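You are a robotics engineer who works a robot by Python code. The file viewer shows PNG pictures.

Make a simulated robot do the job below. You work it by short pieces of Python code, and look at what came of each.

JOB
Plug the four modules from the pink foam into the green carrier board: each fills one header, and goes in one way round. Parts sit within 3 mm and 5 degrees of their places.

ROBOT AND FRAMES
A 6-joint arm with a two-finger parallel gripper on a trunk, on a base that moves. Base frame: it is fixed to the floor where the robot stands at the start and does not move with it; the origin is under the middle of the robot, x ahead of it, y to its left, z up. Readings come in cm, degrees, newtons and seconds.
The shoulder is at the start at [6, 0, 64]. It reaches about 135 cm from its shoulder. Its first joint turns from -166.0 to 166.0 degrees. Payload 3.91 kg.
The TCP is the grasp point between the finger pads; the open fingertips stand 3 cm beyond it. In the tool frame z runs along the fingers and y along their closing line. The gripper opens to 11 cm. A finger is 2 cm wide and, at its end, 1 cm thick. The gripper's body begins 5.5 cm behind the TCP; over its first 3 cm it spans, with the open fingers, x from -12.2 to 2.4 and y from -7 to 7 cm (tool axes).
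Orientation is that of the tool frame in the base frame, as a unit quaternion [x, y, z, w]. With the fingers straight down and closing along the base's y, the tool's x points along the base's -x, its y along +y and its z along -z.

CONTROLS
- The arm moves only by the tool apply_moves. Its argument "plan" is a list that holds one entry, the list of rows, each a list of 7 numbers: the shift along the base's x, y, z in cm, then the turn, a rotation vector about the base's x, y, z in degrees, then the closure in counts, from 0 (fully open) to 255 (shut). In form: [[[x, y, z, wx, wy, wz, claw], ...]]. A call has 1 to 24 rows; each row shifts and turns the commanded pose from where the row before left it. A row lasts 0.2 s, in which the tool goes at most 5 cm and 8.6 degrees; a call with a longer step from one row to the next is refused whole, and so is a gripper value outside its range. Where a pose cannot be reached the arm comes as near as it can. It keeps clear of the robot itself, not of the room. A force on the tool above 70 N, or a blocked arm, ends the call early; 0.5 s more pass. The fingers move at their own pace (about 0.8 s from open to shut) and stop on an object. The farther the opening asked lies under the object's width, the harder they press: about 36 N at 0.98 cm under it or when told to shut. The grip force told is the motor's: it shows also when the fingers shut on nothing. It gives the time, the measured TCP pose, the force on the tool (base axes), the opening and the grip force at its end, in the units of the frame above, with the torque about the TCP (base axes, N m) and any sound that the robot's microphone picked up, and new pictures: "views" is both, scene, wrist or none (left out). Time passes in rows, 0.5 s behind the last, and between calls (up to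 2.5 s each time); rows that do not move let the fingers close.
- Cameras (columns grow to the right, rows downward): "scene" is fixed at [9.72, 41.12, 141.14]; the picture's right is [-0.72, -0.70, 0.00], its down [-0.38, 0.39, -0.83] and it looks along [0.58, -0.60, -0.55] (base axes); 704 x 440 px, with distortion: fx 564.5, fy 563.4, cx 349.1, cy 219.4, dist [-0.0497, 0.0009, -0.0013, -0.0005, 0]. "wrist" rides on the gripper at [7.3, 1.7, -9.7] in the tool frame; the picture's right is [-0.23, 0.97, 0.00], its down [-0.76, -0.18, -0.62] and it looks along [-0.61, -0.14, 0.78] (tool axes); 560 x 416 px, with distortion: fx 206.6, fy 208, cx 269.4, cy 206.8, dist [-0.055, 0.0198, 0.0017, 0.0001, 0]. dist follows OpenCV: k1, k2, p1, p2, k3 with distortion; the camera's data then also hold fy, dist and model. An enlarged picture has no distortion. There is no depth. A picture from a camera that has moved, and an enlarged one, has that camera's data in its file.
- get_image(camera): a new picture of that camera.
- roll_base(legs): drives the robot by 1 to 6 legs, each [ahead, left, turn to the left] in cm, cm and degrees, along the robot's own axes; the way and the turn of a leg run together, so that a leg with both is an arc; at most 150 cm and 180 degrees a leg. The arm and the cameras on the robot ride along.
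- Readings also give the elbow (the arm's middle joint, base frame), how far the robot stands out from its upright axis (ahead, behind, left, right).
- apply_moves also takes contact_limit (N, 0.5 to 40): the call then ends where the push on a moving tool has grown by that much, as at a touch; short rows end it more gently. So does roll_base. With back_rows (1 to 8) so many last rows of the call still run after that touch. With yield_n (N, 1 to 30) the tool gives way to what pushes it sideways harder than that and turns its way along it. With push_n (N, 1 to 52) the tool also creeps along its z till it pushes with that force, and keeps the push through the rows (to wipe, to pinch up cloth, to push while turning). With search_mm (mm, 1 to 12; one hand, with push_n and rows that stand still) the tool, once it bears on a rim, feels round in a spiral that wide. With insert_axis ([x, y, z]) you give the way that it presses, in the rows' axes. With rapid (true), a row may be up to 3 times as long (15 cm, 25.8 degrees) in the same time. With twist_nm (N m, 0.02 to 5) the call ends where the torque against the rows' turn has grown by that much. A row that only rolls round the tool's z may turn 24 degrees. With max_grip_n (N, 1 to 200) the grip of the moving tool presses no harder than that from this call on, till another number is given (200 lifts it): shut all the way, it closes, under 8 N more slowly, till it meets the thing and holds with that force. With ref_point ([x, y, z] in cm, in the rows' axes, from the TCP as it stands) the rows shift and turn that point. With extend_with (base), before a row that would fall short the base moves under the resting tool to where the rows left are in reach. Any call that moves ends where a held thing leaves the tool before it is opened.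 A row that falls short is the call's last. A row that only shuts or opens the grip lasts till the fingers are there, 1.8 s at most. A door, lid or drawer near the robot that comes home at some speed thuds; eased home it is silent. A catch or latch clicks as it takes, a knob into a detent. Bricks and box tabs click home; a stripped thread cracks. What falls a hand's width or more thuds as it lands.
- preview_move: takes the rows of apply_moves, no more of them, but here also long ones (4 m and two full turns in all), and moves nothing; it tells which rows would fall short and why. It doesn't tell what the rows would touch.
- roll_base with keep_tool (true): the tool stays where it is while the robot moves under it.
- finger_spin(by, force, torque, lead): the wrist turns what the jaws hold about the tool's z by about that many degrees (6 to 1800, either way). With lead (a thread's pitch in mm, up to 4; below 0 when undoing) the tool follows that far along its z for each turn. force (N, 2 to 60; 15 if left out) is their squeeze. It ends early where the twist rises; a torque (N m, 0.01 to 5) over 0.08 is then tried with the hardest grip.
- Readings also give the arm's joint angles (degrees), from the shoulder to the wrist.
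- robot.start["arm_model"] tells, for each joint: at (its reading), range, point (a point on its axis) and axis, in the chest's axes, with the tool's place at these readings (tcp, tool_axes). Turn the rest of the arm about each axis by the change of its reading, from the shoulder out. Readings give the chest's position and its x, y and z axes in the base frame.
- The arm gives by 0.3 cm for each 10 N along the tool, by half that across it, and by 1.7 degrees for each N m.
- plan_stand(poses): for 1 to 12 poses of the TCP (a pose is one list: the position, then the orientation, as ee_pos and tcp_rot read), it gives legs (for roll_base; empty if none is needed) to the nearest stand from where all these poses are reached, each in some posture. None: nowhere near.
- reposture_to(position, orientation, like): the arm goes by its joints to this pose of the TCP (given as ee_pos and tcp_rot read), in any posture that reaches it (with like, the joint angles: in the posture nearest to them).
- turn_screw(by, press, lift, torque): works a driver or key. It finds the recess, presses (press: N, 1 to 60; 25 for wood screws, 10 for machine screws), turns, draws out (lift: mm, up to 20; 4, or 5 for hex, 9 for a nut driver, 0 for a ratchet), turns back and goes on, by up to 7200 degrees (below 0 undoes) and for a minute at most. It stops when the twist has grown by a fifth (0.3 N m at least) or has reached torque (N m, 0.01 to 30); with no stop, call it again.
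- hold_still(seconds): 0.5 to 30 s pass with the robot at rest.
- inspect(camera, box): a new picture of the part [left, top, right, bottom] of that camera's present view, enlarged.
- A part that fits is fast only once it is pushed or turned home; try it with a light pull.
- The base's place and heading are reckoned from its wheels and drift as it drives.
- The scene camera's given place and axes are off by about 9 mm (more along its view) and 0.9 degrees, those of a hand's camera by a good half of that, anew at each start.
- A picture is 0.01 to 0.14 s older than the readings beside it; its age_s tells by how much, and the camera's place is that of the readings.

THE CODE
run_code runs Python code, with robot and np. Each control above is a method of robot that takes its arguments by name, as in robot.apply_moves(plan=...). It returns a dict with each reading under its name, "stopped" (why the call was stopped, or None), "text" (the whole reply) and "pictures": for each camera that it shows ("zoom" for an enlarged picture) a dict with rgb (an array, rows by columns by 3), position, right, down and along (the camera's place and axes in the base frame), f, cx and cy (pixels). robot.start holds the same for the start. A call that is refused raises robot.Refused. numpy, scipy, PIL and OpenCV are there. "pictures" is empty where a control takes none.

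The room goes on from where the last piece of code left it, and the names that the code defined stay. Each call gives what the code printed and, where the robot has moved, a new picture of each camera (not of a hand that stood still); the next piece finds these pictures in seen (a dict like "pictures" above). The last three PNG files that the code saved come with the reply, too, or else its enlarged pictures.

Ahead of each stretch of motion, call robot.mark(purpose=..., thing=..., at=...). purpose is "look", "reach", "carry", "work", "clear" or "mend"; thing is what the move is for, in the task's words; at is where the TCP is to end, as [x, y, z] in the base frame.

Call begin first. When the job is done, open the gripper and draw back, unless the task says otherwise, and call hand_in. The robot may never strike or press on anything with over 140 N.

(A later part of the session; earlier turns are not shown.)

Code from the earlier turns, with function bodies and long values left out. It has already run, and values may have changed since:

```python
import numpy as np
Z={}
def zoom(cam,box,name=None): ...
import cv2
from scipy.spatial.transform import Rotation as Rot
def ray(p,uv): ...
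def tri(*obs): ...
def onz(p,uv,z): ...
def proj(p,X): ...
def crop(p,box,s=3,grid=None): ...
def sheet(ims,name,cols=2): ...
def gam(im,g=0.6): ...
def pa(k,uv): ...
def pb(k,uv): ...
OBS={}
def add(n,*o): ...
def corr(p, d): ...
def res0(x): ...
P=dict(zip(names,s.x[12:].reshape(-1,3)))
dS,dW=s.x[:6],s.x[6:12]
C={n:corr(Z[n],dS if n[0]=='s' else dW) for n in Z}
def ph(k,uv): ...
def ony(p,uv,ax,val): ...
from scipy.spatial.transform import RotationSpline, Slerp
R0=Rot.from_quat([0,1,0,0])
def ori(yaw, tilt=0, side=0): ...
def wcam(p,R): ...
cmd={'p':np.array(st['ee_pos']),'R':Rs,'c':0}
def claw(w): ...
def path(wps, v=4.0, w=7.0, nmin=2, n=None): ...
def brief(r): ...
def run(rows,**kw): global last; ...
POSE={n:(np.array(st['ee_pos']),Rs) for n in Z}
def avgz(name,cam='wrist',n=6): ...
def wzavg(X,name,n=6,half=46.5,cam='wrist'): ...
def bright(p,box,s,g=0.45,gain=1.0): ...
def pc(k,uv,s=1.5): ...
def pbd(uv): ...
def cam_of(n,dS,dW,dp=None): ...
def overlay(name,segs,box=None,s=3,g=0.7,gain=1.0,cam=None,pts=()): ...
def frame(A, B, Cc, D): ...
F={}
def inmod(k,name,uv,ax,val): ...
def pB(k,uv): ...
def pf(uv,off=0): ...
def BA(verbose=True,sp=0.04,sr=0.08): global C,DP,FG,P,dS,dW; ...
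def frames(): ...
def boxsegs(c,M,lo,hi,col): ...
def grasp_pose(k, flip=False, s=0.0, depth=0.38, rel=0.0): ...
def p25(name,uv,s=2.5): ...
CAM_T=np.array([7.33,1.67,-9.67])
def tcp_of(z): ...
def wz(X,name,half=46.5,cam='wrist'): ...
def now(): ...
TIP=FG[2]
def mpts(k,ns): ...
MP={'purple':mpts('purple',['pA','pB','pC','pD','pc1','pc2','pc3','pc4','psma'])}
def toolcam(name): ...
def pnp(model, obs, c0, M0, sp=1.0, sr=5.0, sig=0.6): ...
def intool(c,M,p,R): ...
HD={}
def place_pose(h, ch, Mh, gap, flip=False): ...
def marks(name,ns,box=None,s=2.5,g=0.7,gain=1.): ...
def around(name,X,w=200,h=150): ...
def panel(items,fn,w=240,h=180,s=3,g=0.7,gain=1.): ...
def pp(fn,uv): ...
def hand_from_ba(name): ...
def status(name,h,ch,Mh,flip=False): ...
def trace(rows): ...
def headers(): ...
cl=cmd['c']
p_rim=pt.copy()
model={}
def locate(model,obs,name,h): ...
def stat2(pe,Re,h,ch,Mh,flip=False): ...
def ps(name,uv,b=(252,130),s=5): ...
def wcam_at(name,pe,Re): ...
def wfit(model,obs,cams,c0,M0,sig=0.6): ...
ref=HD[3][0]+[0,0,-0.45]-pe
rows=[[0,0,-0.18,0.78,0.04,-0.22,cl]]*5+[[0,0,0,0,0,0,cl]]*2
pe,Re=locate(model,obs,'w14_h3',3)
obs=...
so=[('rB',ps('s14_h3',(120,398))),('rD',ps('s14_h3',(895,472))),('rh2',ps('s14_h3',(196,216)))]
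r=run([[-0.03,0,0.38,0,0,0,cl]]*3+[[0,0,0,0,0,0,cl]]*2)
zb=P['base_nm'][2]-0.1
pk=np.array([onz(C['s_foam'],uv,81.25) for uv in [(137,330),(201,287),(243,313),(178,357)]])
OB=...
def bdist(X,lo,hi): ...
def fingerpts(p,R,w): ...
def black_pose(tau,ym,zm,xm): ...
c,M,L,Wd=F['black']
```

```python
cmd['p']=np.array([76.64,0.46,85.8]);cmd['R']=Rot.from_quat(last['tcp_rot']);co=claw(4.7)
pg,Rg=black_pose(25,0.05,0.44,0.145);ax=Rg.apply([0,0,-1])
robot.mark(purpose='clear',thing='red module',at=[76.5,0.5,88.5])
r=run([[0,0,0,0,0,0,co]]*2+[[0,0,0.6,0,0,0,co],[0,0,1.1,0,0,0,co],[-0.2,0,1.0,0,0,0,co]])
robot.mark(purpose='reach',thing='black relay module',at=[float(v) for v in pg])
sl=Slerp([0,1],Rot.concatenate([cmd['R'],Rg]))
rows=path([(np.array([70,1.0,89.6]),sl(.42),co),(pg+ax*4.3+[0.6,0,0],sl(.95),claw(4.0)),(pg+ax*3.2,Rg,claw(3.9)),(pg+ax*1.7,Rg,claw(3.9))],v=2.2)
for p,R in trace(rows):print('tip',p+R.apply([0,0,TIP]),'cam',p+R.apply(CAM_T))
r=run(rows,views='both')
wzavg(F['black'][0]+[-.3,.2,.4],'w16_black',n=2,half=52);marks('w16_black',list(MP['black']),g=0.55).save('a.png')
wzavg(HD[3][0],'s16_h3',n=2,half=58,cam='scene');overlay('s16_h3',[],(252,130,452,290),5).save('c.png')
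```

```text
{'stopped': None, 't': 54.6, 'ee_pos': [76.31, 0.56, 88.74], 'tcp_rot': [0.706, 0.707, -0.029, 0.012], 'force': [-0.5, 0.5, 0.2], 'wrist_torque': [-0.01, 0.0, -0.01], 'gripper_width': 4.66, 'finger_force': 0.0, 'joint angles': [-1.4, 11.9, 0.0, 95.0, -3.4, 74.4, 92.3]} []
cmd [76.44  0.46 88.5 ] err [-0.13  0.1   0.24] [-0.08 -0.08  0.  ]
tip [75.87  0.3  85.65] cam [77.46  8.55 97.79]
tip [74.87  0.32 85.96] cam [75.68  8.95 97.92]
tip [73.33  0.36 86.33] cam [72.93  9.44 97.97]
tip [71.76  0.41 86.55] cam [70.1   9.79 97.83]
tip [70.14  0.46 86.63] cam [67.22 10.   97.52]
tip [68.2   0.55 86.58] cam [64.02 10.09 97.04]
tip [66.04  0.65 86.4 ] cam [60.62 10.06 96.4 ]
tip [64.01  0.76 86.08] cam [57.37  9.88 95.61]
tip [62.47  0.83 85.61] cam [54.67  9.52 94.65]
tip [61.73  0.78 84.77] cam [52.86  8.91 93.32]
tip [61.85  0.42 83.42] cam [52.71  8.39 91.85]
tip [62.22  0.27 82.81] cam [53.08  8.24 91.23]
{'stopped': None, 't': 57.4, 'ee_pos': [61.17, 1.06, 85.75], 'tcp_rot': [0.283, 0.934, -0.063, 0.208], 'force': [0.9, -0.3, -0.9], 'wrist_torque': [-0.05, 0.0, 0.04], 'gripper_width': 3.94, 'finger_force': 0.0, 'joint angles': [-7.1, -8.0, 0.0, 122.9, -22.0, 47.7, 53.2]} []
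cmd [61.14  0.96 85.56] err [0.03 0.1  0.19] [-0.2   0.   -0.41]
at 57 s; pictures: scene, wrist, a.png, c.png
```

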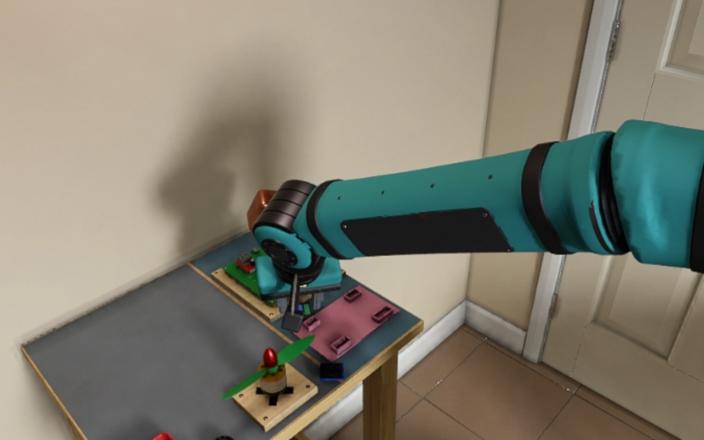

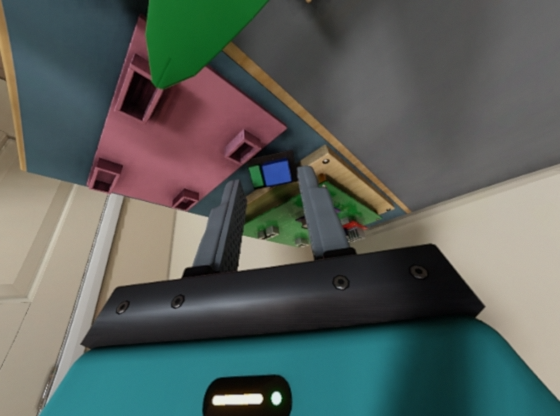

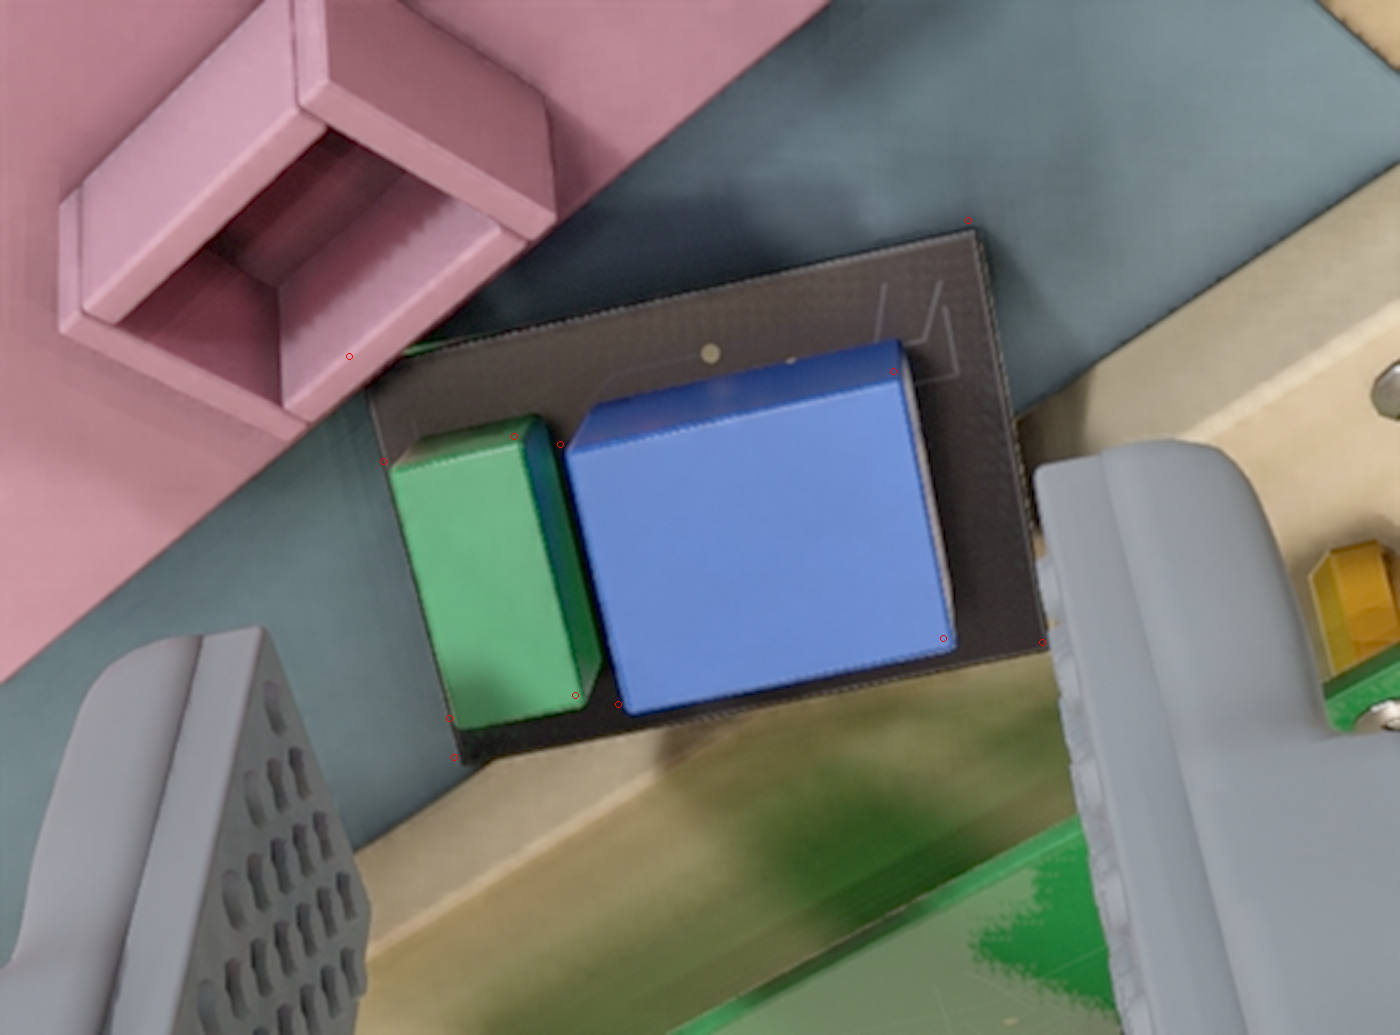

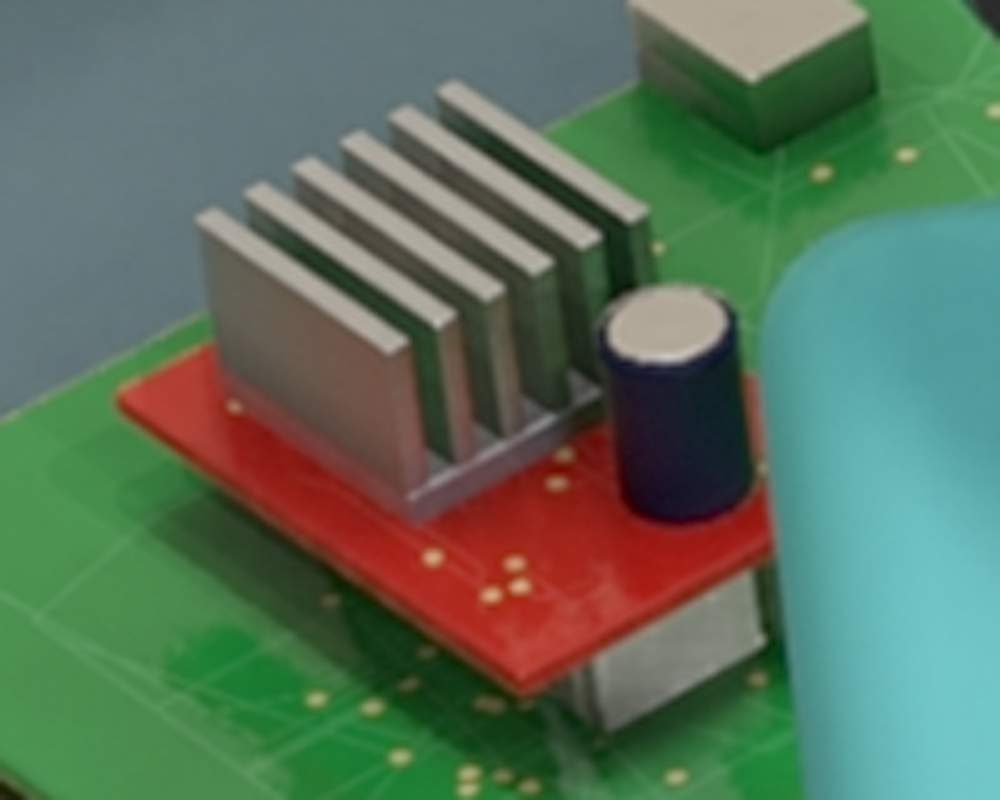

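```python
for n,uv in [('kA',(1053,652)),('kB',(463,767)),('kD',(977,231)),('kr1',(953,650)),('kr2',(627,716)),('kr3',(566,455)),('kr4',(903,379)),('kg1',(585,707)),('kg2',(457,730)),('kg3',(390,470)),('kg4',(522,445))]: add(n,p25('w16_black',uv))
add('kv',p25('w16_black',(711,353)),pa(0,(268,353)))
BA(('k',),sp=0.07,sr=0.1);headers()
F['black']=frame(P['kA'],P['kD'],P['kC'],P['kB']);MP['black']=mpts('black',[n for n in P if n[0]=='k'])
pg,Rg=black_pose(25,0.05,0.44,0.145);pe,Re=hand_from_ba('w16_black');print(pg,pe,pg-pe,'tool',Rg.inv().apply(pg-pe),np.degrees((Rg*Re.inv()).as_rotvec()))
```

```text
dS [ 0.41  0.31  0.95  0.72 -1.13  0.72] dW [-0.08 -0.54 -0.21 -0.09 -0.03 -0.16] FG [0.97 5.56 3.06] sd [0.03 0.04 0.05 0.07 0.1  0.07 0.01 0.02 0.06] rms 0.7519977481826761
{'w': array([ 0.03, -0.02,  0.05, -0.01,  0.01, -0.09]), 'w1': array([ 0.01, -0.01,  0.02,  0.  , -0.08, -0.05]), 'w11': array([-0.05,  0.08, -0.01,  0.  , -0.02, -0.07]), 'w16': array([-0.02, -0.03, -0.08,  0.01,  0.01, -0.04]), 'w3': array([ 0.01,  0.05, -0.04, -0.01,  0.01,  0.05]), 'w4': array([ 0.02, -0.04, -0.  , -0.01,  0.04, -0.02]), 'w6': array([-0.02, -0.08, -0.01,  0.02,  0.08,  0.05]), 'w7': array([ 0.  ,  0.03, -0.03, -0.  , -0.04, -0.02]), 'w8': array([-0.1 , -0.07,  0.1 ,  0.06, -0.09,  0.03]), 'w9': array([ 0.04,  0.02,  0.06, -0.05, -0.02,  0.01])}
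tips [[0.0, -0.4], [-0.1, -0.5], [0.4, 0.2], [1.1, 0.9], [0.4, 0.2], [-0.4, 0.0], [0.6, 0.1], [2.3, -0.9], [-0.6, -0.5], [-0.3, 0.5]]
kA [64.94  0.91 81.79] [0.3, 0.6, 1.2, 0.1, 0.3]
kB [62.89 -2.23 81.77] [0.3, 1.2, 0.9, 0.1, 0.4]
kr1 [63.48  1.21 82.53] [0.9, 1.0, 1.3, 0.7, 0.1]
kr2 [62.46 -0.36 82.53] [0.2, 0.9, 0.9, 0.2, 0.2]
kr3 [61.52  0.28 81.52] [0.2, 0.6, 0.5, 0.1, 0.6]
kr4 [62.56  1.83 81.49] [0.7, 0.7, 0.3, 0.3]
kg1 [62.57 -0.8  82.19] [1.3, 0.5, 2.5, 0.1, 0.4]
kg2 [62.16 -1.46 82.16] [0.6, 0.3, 1.1, 0.6, 0.2]
kg3 [61.19 -0.81 81.11] [0.5, 0.3, 1.4, 0.2, 0.4]
kg4 [61.62 -0.16 81.14] [0.8, 1.6, 0.4, 0.1]
kC [61.3  -1.19 80.05] [0.2, 2.1, 0.4]
kD [63.38  1.94 80.06] [0.4, 0.6, 0.3]
kv [62.71  0.39 80.27] [0.1, 0.1]
yaw 0.03939951596776426 {0: array([69.81, -7.81, 82.98]), 1: array([69.6 , -0.65, 82.98]), 2: array([76.83, -8.03, 82.98]), 3: array([76.61, -0.45, 82.98])}
[61.75  0.57 84.03] [61.14  1.05 85.69] [ 0.61 -0.48 -1.66] tool [ 0.   -0.07  1.83] [ 0.28 -0.2   0.54]
at 57 s; pictures: none, as the robot has not moved
```

```python
cmd['p'],cmd['R']=pe.copy(),Re
r=run(path([(pg,Rg,cmd['c'])],v=0.8),contact_limit=4)
print('off',np.array(r['ee_pos'])-pg,now()[0]-pg)
wzavg(F['black'][0]+[-.3,.2,.4],'w17_black',n=2,half=52);marks('w17_black',list(MP['black']),g=0.55).save('a.png')
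```

```text
{'stopped': None, 't': 58.9, 'ee_pos': [61.63, 0.41, 84.08], 'tcp_rot': [0.277, 0.936, -0.058, 0.209], 'force': [0.2, 0.8, -1.2], 'wrist_torque': [-0.01, 0.08, -0.03], 'gripper_width': 3.94, 'finger_force': 0.0, 'joint angles': [-6.0, -7.0, 0.0, 123.8, -21.5, 44.9, 51.7]} []
cmd [61.75  0.57 84.03] err [-0.12 -0.16  0.05] [ 0.11 -0.13  0.42]
off [-0.12 -0.16  0.05] [-0.17 -0.08  0.15]
at 59 s; pictures: scene, wrist, a.png
```

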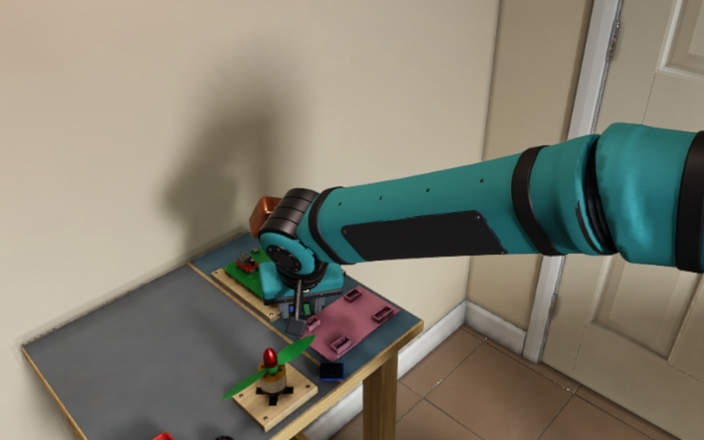

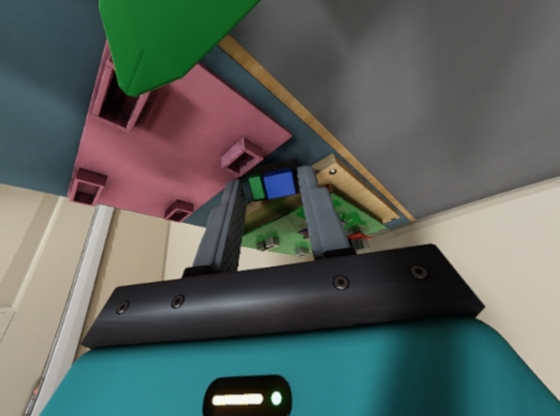

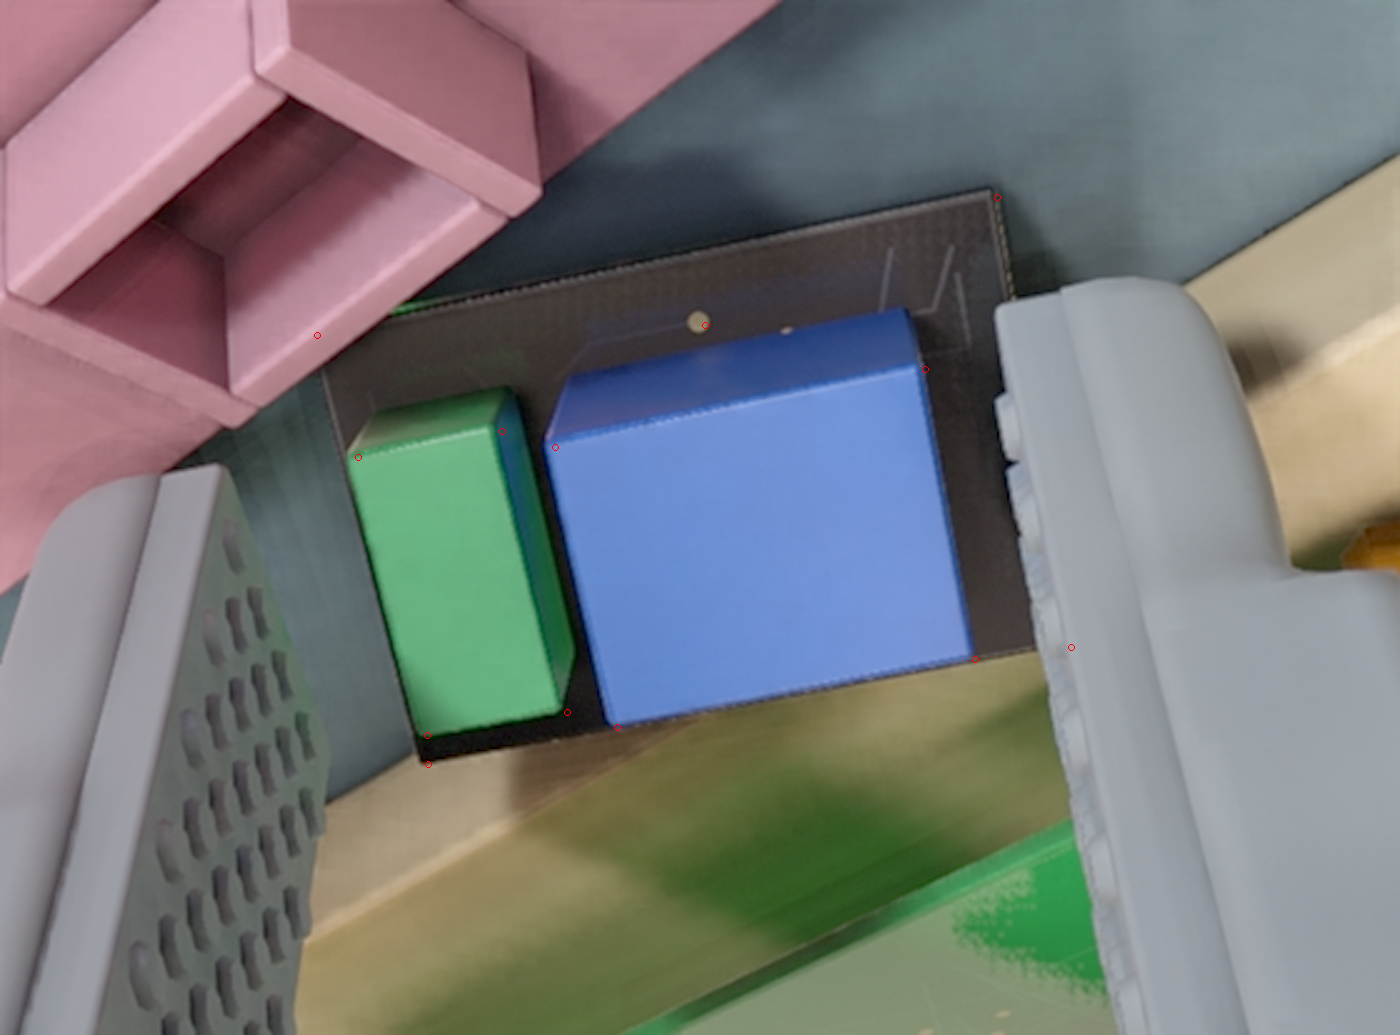

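```python
c0=cmd['c']
r=run([[0.13,0.09,-0.1,0,0,-0.3,c0],[0,0,0,0,0,0,c0],[0,0,0,0,0,0,claw(1.9)],[0,0,0,0,0,0,claw(1.9)]],views='wrist')
wzavg(F['black'][0]+[-.3,.2,.4],'w18_black',n=3,half=50);marks('w18_black',list(MP['black']),g=0.55).save('a.png')
```

```text
{'stopped': None, 't': 60.3, 'ee_pos': [61.75, 0.62, 83.96], 'tcp_rot': [0.28, 0.936, -0.058, 0.207], 'force': [0.1, 0.4, 0.3], 'wrist_torque': [0.01, 0.03, 0.02], 'gripper_width': 2.89, 'finger_force': 33.9, 'joint angles': [-6.1, -6.7, 0.0, 123.6, -21.8, 45.1, 52.5]} []
cmd [61.88  0.66 83.93] err [-0.13 -0.04  0.03] [0.24 0.06 0.39]
at 60 s; pictures: scene, wrist, a.png
```

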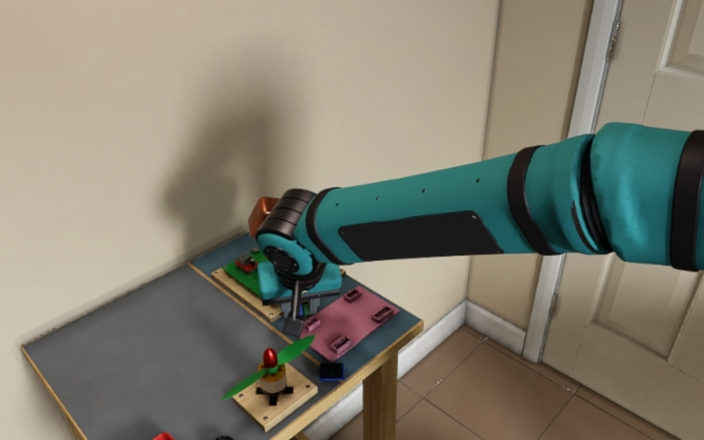

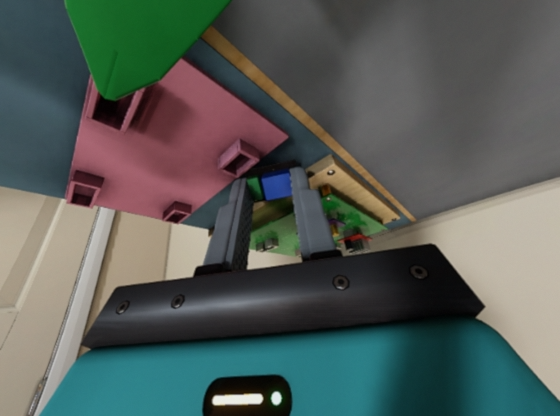

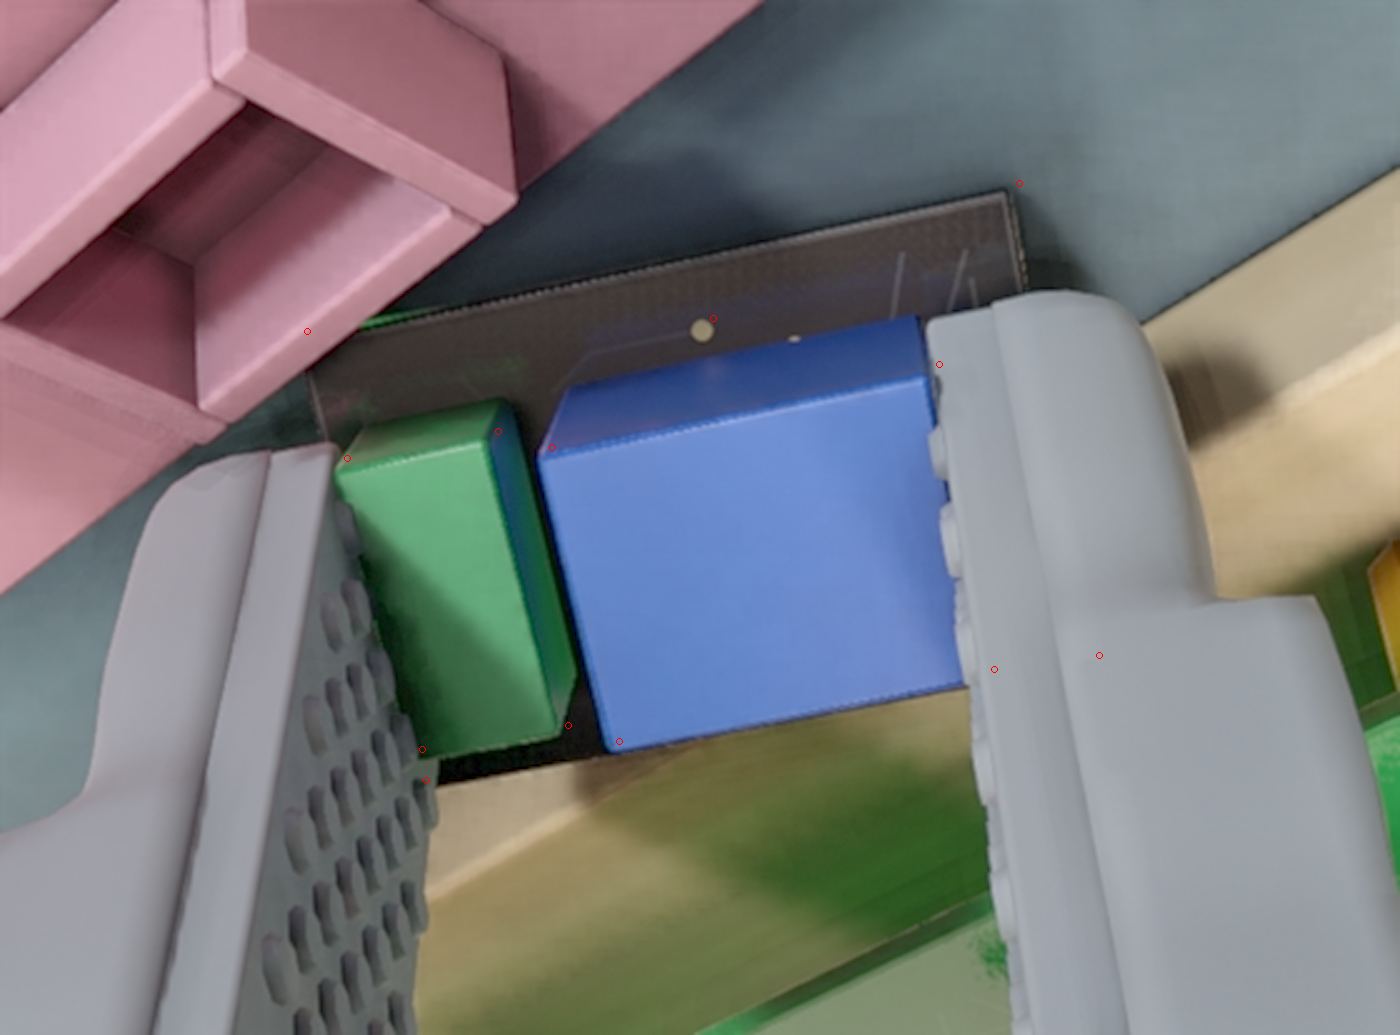

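```python
pe=(np.array(last['ee_pos'])+POSE['w18_black'][0])/2;Re=POSE['w18_black'][1]
c0,M0=intool(*F['black'][:2],pe,Re)
obs=[(n,p25('w18_black',uv)) for n,uv in [('kD',(1010,190)),('kr2',(608,754)),('kr3',(537,458)),('kr4',(930,376)),('kg1',(559,736)),('kg3',(335,470)),('kg4',(488,441)),('kv',(702,330))]]
ch,Mh=pnp(MP['black'],obs,c0,M0,sp=.1,sr=1.5);print(ch,Mh.round(3))
ph_,Rh=place_pose(2,ch,Mh,1.3);print(ph_,(Rh*R0.inv()).as_euler('ZYX',degrees=True))
cmd['p'],cmd['R']=pe.copy(),Re
cl=cmd['c'];Rc=cmd['R'];sl=Slerp([0,1],Rot.concatenate([Rc,Rh]))
def via(plug,R,ch=ch): return np.array(plug)-R.apply(ch+Mh@[0,0,-.9])
pl0=pe+Re.apply(ch+Mh@[0,0,-.9]);plh=ph_+Rh.apply(ch+Mh@[0,0,-.9])
rows=path([(cmd['p']+[-0.1,0,1.6],Rc,cl),(via(pl0+[1,-1.5,4.8],sl(.15)),sl(.15),cl),(via([71,-6,86.6],sl(.62)),sl(.62),cl),(via(plh+[-0.1,0,1.7],sl(.97)),sl(.97),cl),(ph_+[0,0,1.0],Rh,cl),(ph_,Rh,cl)],v=3,w=8)
print(len(rows),robot.preview_move(plan=[rows[:24]])['text'])
for p,R in trace(rows):
    O=p+R.apply([[-12.2,3,-5.5],[-12.2,-3,-5.5],[-12.2,3,-12],[-12.2,-3,-12]]);print(p+R.apply(ch+Mh@[0,0,-.9]),'cam',p+R.apply(CAM_T),'orange',O[:,0].max().round(1),O[:,2].min().round(1))
```

```text
pnp shift [ 0.09 -0.   -0.08 -0.1   0.01 -0.18] sd [0.01 0.01 0.02 0.28 0.33 0.22] res px [0.5 0.4 1.2 0.7 0.5 0.1 0.7 0.9]
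[0.03 0.15 3.35] [[-0.   -0.95  0.3 ]
 [-1.    0.   -0.  ]
 [ 0.   -0.3  -0.95]]
[76.97 -6.99 88.36] [89.94 17.63 -0.12]
21 every row is in reach
[63.46 -0.41 81.26] cam [53.63  7.8  90.66] orange 70.6 95.1
[63.46 -0.44 82.57] cam [53.44  7.41 92.06] orange 70.9 96.3
[63.83 -0.99 84.02] cam [53.39  5.94 93.78] orange 71.9 97.4
[64.38 -1.74 84.94] cam [53.65  4.24 95.01] orange 72.9 98.0
[64.91 -2.26 85.33] cam [54.01  2.74 95.75] orange 73.8 97.9
[65.53 -2.78 85.64] cam [54.59  1.24 96.43] orange 74.6 97.7
[66.24 -3.3  85.91] cam [55.37 -0.25 97.09] orange 75.5 97.5
[67.   -3.82 86.14] cam [56.34 -1.71 97.72] orange 76.8 97.2
[67.81 -4.33 86.32] cam [57.48 -3.12 98.33] orange 78.0 96.8
[68.65 -4.82 86.46] cam [58.77 -4.46 98.89] orange 79.0 96.4
[69.51 -5.28 86.55] cam [60.18 -5.7  99.4 ] orange 79.8 95.9
[70.36 -5.7  86.6 ] cam [61.69 -6.83 99.86] orange 80.4 95.4
[71.19 -6.08 86.6 ] cam [ 63.27  -7.82 100.26] orange 80.8 94.9
[72.16 -6.47 86.57] cam [ 65.08  -8.71 100.61] orange 81.2 94.3
[73.26 -6.86 86.53] cam [ 67.07  -9.51 100.92] orange 81.6 93.8
[74.37 -7.24 86.45] cam [ 69.14 -10.19 101.16] orange 81.8 93.3
[75.39 -7.57 86.35] cam [ 71.15 -10.7  101.34] orange 81.8 92.8
[76.2  -7.84 86.2 ] cam [ 72.99 -11.02 101.42] orange 81.5 92.3
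[76.7  -8.02 85.99] cam [ 74.51 -11.14 101.42] orange 80.7 91.8
[76.83 -8.03 85.19] cam [ 75.28 -11.05 100.71] orange 80.0 90.8
[76.83 -8.03 84.28] cam [ 75.28 -11.05  99.8 ] orange 80.0 89.9
at 60 s; pictures: scene, wrist
```

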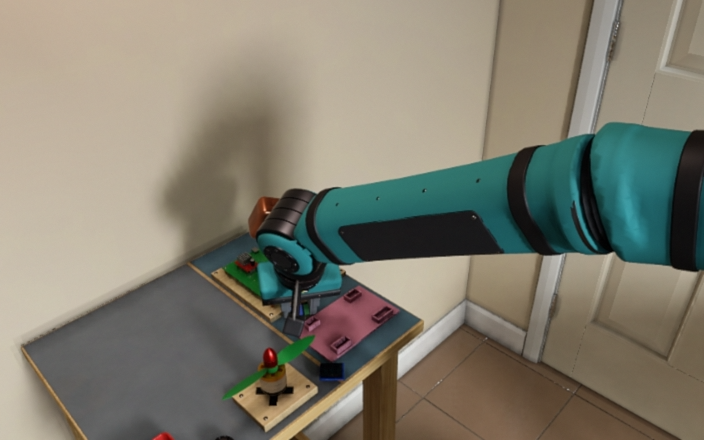

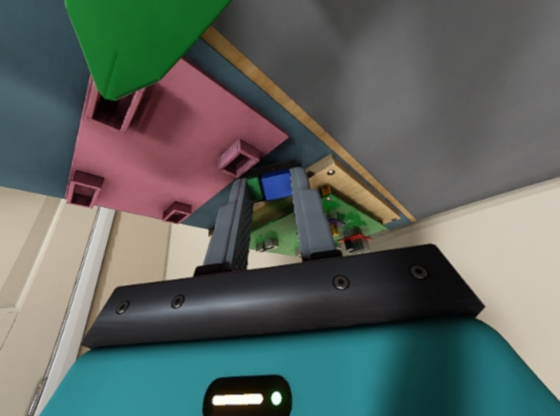

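```python
ph_,Rh=place_pose(2,ch,Mh,0.6)
rows=path([(cmd['p']+[-0.1,0,1.6],Rc,cl),(via(pl0+[1,-1.5,4.8],sl(.15)),sl(.15),cl),(via([71,-6,86.4],sl(.62)),sl(.62),cl),(via(plh+[-0.1,0,1.2],sl(.97)),sl(.97),cl),(ph_+[0,0,1.1],Rh,cl),(ph_,Rh,cl)],v=3,w=8)
robot.mark(purpose='carry',thing='black relay module',at=[float(v) for v in place_pose(2,ch,Mh,-0.72)[0]])
r=run(rows,views='both')
wzavg(HD[2][0]+[0,0,1.8],'w19_h2',n=3,half=50);wzavg(HD[0][0],'w19_h0',n=1);wzavg(P['s_nm'],'w19_snm',n=1);wzavg(P['s_fm'],'w19_sfm',n=1)
marks('w19_h2',['h20','h21','h22','h23'],g=0.55).save('a.png')
panel([('w19_h0',HD[0][0],['h00','h01','h02','h03']),('w19_snm',(P['s_nm']+P['base_nm'])/2,['s_nm','c_nm','base_nm']),('w19_sfm',P['s_fm'],['s_fm','c_fm'])],'b.png',h=200)
wzavg(HD[2][0],'s19_h2',n=2,half=58,cam='scene');overlay('s19_h2',[],(252,100,452,290),5).save('c.png')
```

```text
{'stopped': None, 't': 64.9, 'ee_pos': [76.97, -7.03, 87.74], 'tcp_rot': [-0.698, 0.7, -0.106, -0.109], 'force': [1.6, 1.1, -0.7], 'wrist_torque': [0.01, 0.01, -0.02], 'gripper_width': 2.89, 'finger_force': 34.2, 'joint angles': [0.6, 12.6, 0.0, 96.1, -18.5, 72.1, -84.4]} []
cmd [76.97 -6.99 87.66] err [-0.   -0.04  0.08] [ 0.14  0.33 -0.17]
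at 65 s; pictures: scene, wrist, a.png, b.png, c.png
```

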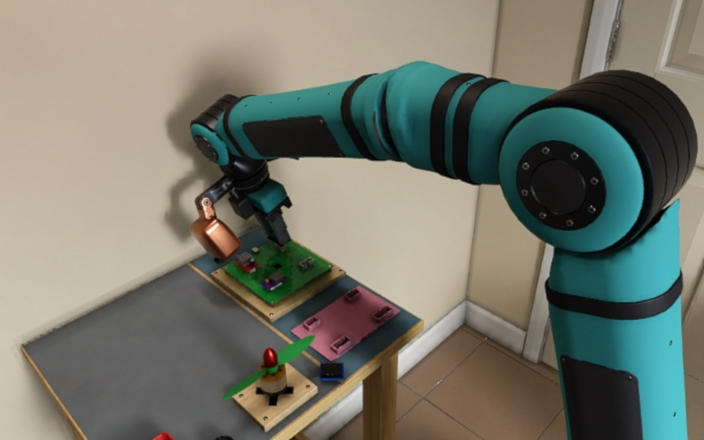

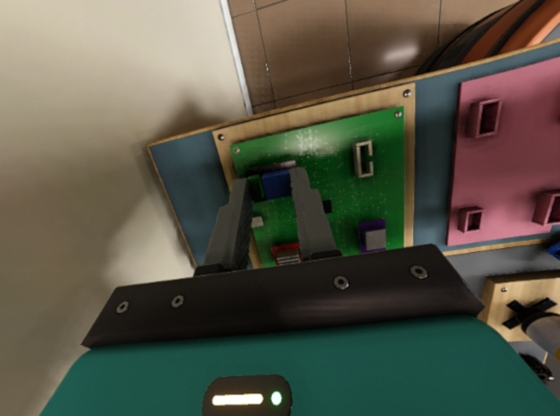

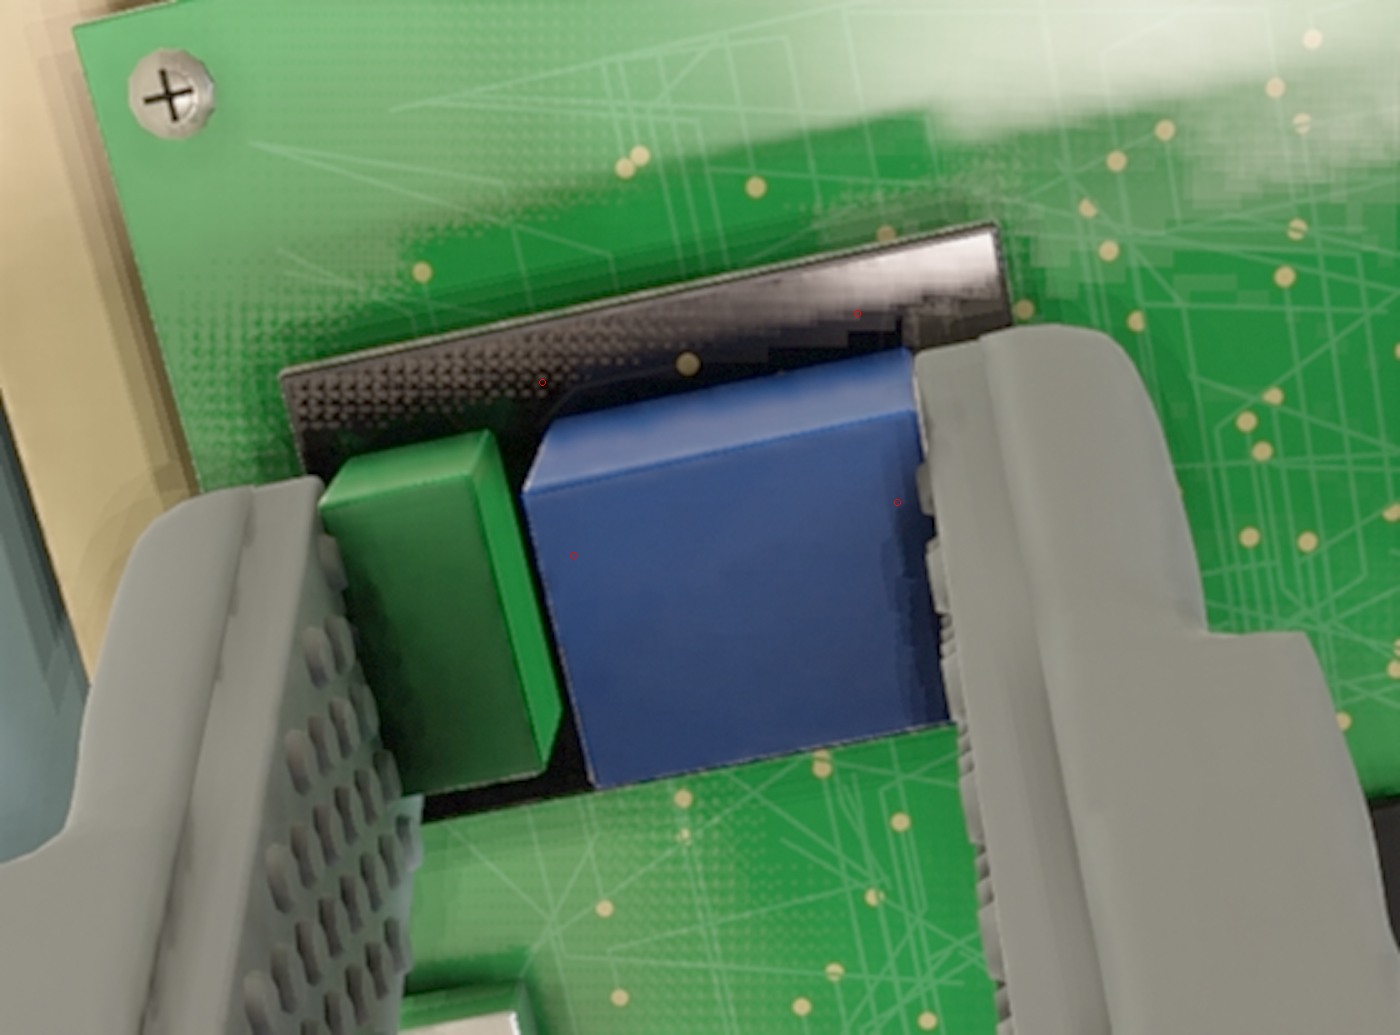

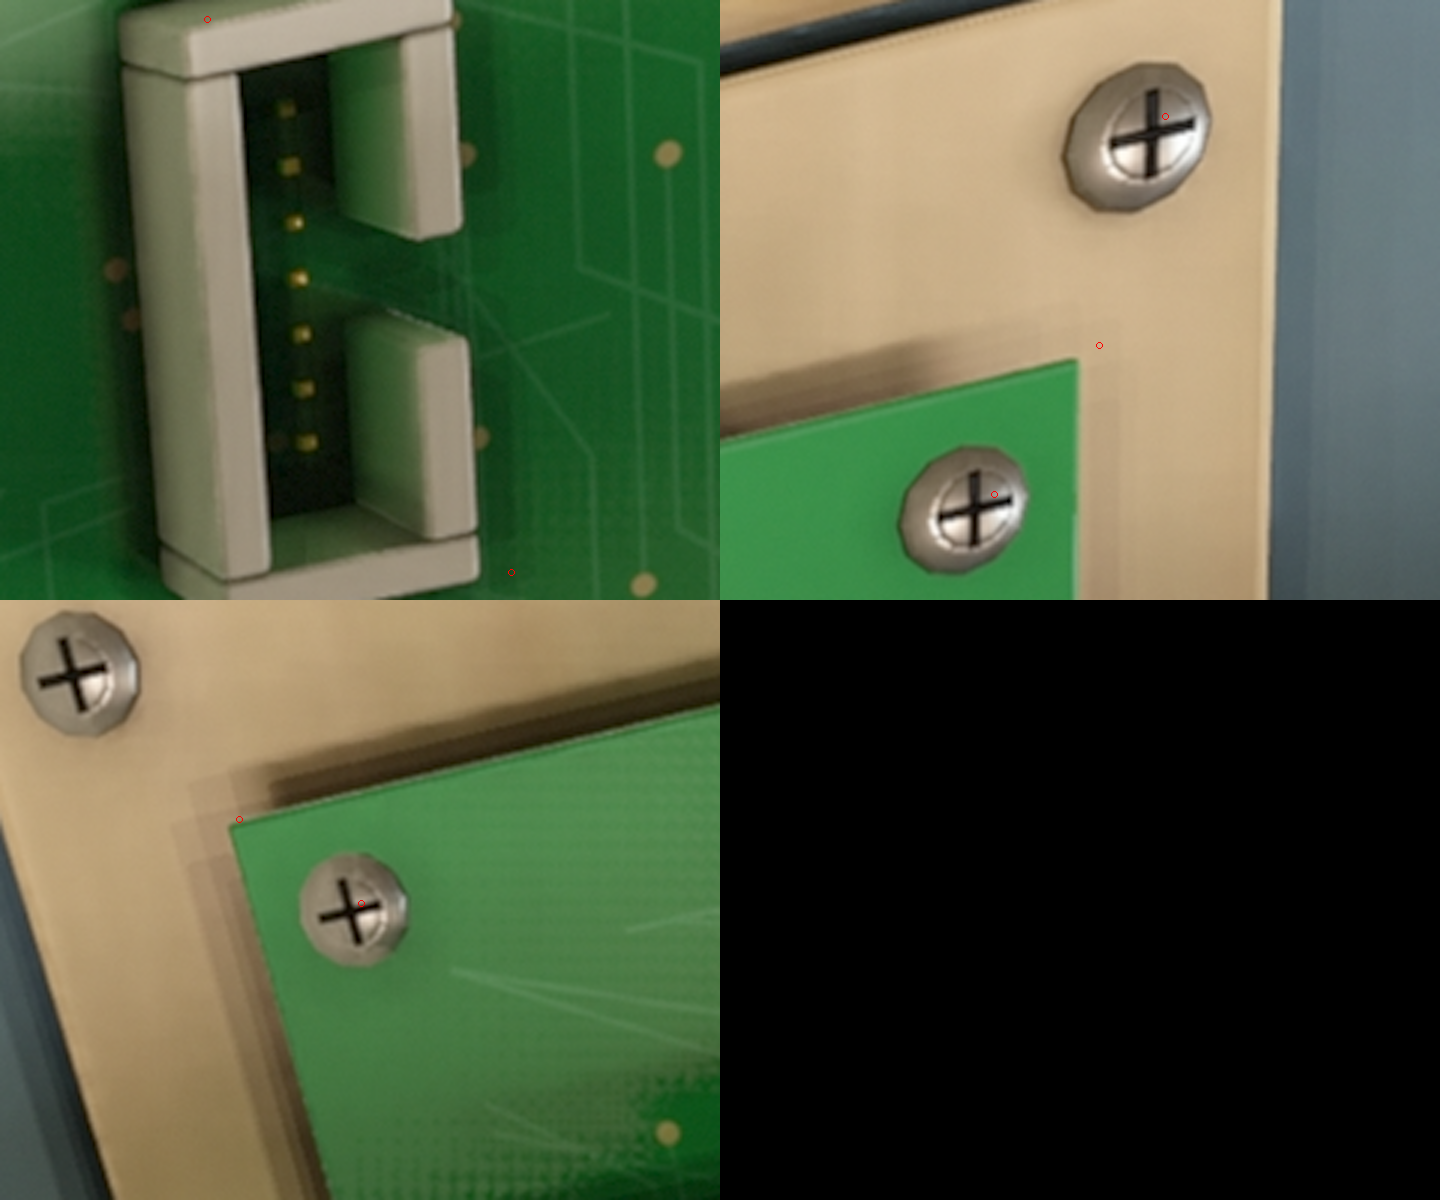

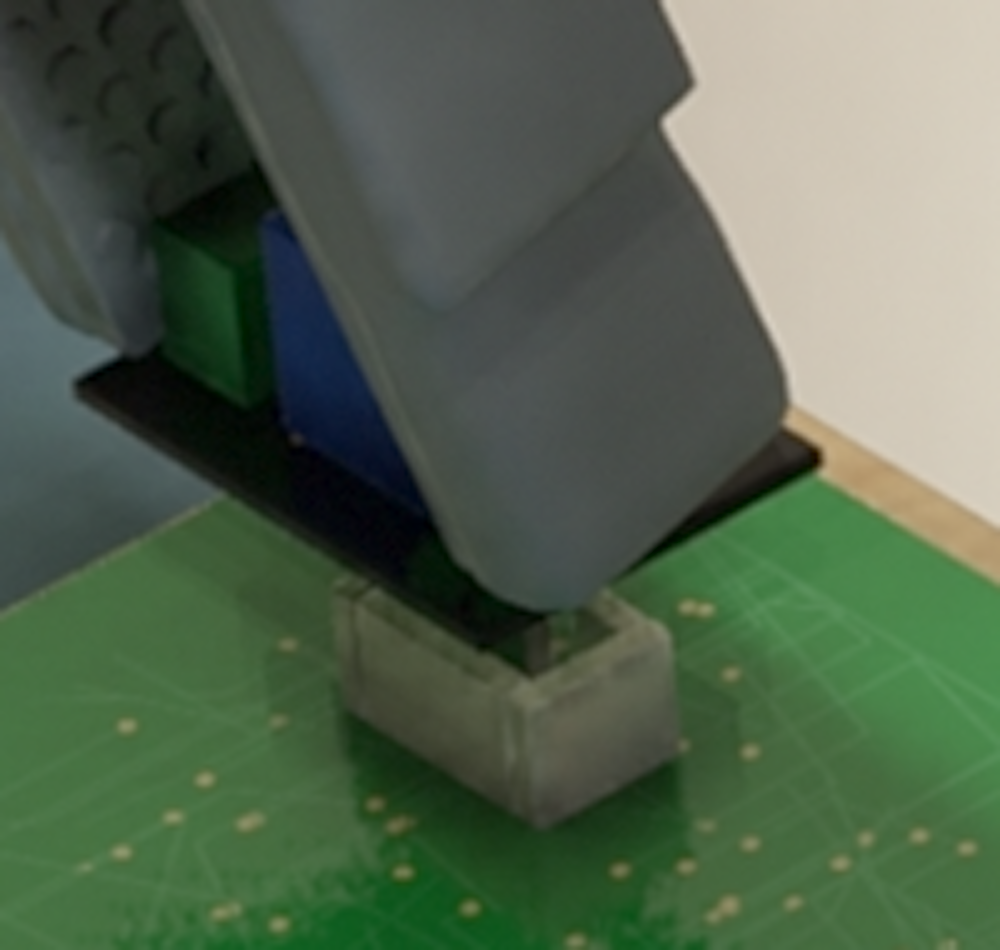

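```python
from scipy import ndimage as ndi
from scipy.spatial import cKDTree
def vias(name,cam=None):
    a=np.asarray(Z[name]['rgb'],np.float32);Rr=ndi.gaussian_filter(a[...,0],0.8);sc=name[0]=='s'
    bg=cv2.medianBlur(a.astype(np.uint8),13 if sc else 25).astype(np.float32)
    d=Rr-bg[...,0];green=(bg[...,1]>bg[...,0]*1.25)&(bg[...,1]>bg[...,2]*1.2)
    lab,n=ndi.label((d>25)&green);out=[]
    for i,sl_ in enumerate(ndi.find_objects(lab)):
        m=lab[sl_]==i+1;A=m.sum();h,w=m.shape
        if not((5<A<40) if sc else (18<A<140)) or A<0.6*h*w or max(h,w)>1.9*min(h,w):continue
        col=a[sl_][m].mean(0)
        if col[2]>0.8*col[0] or col[0]<0.8*col[1]:continue
        wt=(d[sl_]-20).clip(0)*m;v,u=ndi.center_of_mass(wt);out.append((u+sl_[1].start,v+sl_[0].start))
    return np.array(out).reshape(-1,2)
for n,uv in [('h01',(191,33)),('h03',(481,581)),('s_nm',(972,509)),('c_nm',(1078,358)),('base_nm',(1148,134)),('s_fm',(351,911)),('c_fm',(230,828))]: add(n,pp('b.png',uv))
BA(False,sp=0.07,sr=0.1)
ZB=np.mean([P[n][2] for n in('c_nm','c_np','c_fm')]);print('ZB',ZB)
det=[]
for n in ['s_board','w6_h1','w6_h0','w6_h3','w7_h1','w11_h3','w11_h2','w19_h2','w19_h0']:
    for uv in vias(n):
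        X=onz(C[n],uv,ZB)
        if 66.6<X[0]<79.8 and -10.8<X[1]<2.3: det.append((n,tuple(uv),X))
XY=np.array([d[2][:2] for d in det]);T=cKDTree(XY);used=set();cl_=[]
for i in range(len(det)):
    if i in used:continue
    nb=T.query_ball_point(XY[i],0.08);nb2=T.query_ball_point(XY[i],0.2);used|=set(nb)
    ims=[det[j][0] for j in nb]
    if len(nb)==len(nb2) and len(set(ims))==len(ims) and len({m.split('_')[0] for m in ims})>=2:cl_.append(nb)
print(len(det),len(cl_))
sel=[nb for nb in cl_ if any(det[j][0].startswith('w19') for j in nb)];oth=[nb for nb in cl_ if nb not in sel and len({det[j][0].split('_')[0] for j in nb})>=3]
print(len(sel),len(oth))
for i,nb in enumerate(sel[:30]+oth[::max(1,len(oth)//20)]): OBS[f'via{i}']=[det[j][:2] for j in nb]
BA(('h2','s_','c_'),sp=0.07,sr=0.1);headers()
vz=np.array([P[n] for n in P if n.startswith('via')]);print('via z',vz[:,2].mean(),vz[:,2].std())
```

```text
dS [ 0.37  0.33  0.92  0.72 -1.11  0.73] dW [-0.07 -0.55 -0.21 -0.09 -0.06 -0.17] FG [0.97 5.57 3.07] sd [0.03 0.04 0.05 0.07 0.09 0.07 0.01 0.02 0.05] rms 0.75086761524411
{'w': array([ 0.03, -0.02,  0.05,  0.01,  0.01, -0.1 ]), 'w1': array([ 0.02, -0.01,  0.01, -0.  , -0.07, -0.04]), 'w11': array([-0.04,  0.08, -0.01, -0.  , -0.03, -0.08]), 'w16': array([-0.01, -0.03, -0.08,  0.01,  0.01, -0.04]), 'w19': array([-0.07, -0.03,  0.03,  0.01, -0.02,  0.07]), 'w3': array([ 0.02,  0.06, -0.04, -0.01,  0.01,  0.05]), 'w4': array([ 0.03, -0.04, -0.01, -0.01,  0.05, -0.02]), 'w6': array([-0.01, -0.08, -0.01,  0.02,  0.09,  0.04]), 'w7': array([ 0.01,  0.03, -0.03, -0.  , -0.03, -0.03]), 'w8': array([-0.09, -0.07,  0.09,  0.05, -0.08,  0.02]), 'w9': array([ 0.05,  0.02,  0.06, -0.05, -0.02,  0.01])}
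tips [[-0.1, -0.4], [-0.2, -0.5], [0.2, 0.2], [1.0, 0.9], [0.4, 0.3], [-0.4, 0.1], [0.7, 0.2], [2.2, -0.9], [-0.8, -0.5], [-0.3, 0.5]]
ZB 82.05242930005018
280 59
32 2
dS [ 0.31  0.34  0.91  0.73 -1.07  0.72] dW [-0.06 -0.54 -0.21 -0.08 -0.1  -0.17] FG [0.97 5.56 3.06] sd [0.03 0.04 0.05 0.07 0.08 0.06 0.01 0.02 0.05] rms 0.6864640312322453
{'w': array([ 0.04, -0.01,  0.06,  0.02,  0.01, -0.1 ]), 'w1': array([ 0.02, -0.01,  0.01,  0.  , -0.07, -0.03]), 'w11': array([-0.04,  0.07, -0.02, -0.01, -0.04, -0.09]), 'w16': array([-0.01, -0.02, -0.09,  0.01,  0.01, -0.04]), 'w19': array([-0.08, -0.04,  0.03,  0.02, -0.06,  0.07]), 'w3': array([ 0.02,  0.06, -0.04, -0.01,  0.01,  0.04]), 'w4': array([ 0.03, -0.04, -0.01, -0.01,  0.05, -0.03]), 'w6': array([-0.  , -0.08, -0.02,  0.02,  0.1 ,  0.04]), 'w7': array([ 0.01,  0.03, -0.03, -0.01, -0.02, -0.02]), 'w8': array([-0.1 , -0.07,  0.09,  0.06, -0.08,  0.02]), 'w9': array([ 0.05,  0.03,  0.06, -0.04, -0.02,  0.  ])}
tips [[-0.1, -0.4], [-0.2, -0.5], [0.2, 0.2], [1.0, 0.9], [0.4, 0.4], [-0.4, 0.2], [0.8, 0.2], [2.2, -0.9], [-0.8, -0.5], [-0.2, 0.5]]
s_nm [ 66.94 -10.52  82.15] [1.7, 0.7, 1.0, 0.2, 0.1, 0.4, 0.3]
s_np [66.94  2.03 82.16] [1.9, 0.9, 0.4, 0.6, 0.3, 0.2, 0.4]
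s_fm [ 79.5  -10.52  82.15] [1.1, 0.8, 0.6, 0.2]
h20 [77.79 -7.54 82.9 ] [0.0, 0.0]
h21 [77.73 -8.56 82.97] [0.4, 1.1, 0.5]
h22 [75.92 -8.57 82.97] [0.4, 1.0, 0.3]
h23 [75.9  -7.47 82.97] [0.2, 0.9, 0.3]
c_nm [ 66.47 -11.01  82.04] [1.4, 1.6, 0.5, 0.6, 0.6, 0.1, 0.7]
c_np [66.46  2.52 82.04] [0.2, 0.3, 0.5, 0.2, 0.6, 0.5]
c_fm [ 79.97 -11.    82.08] [0.6, 0.5, 0.2, 0.1]
yaw 0.009681954073090793 {0: array([69.82, -7.82, 82.96]), 1: array([69.61, -0.64, 82.96]), 2: array([76.83, -8.03, 82.96]), 3: array([76.63, -0.46, 82.96])}
via z 82.07768724038172 0.00597500092002666
at 65 s; pictures: none, as the robot has not moved
```

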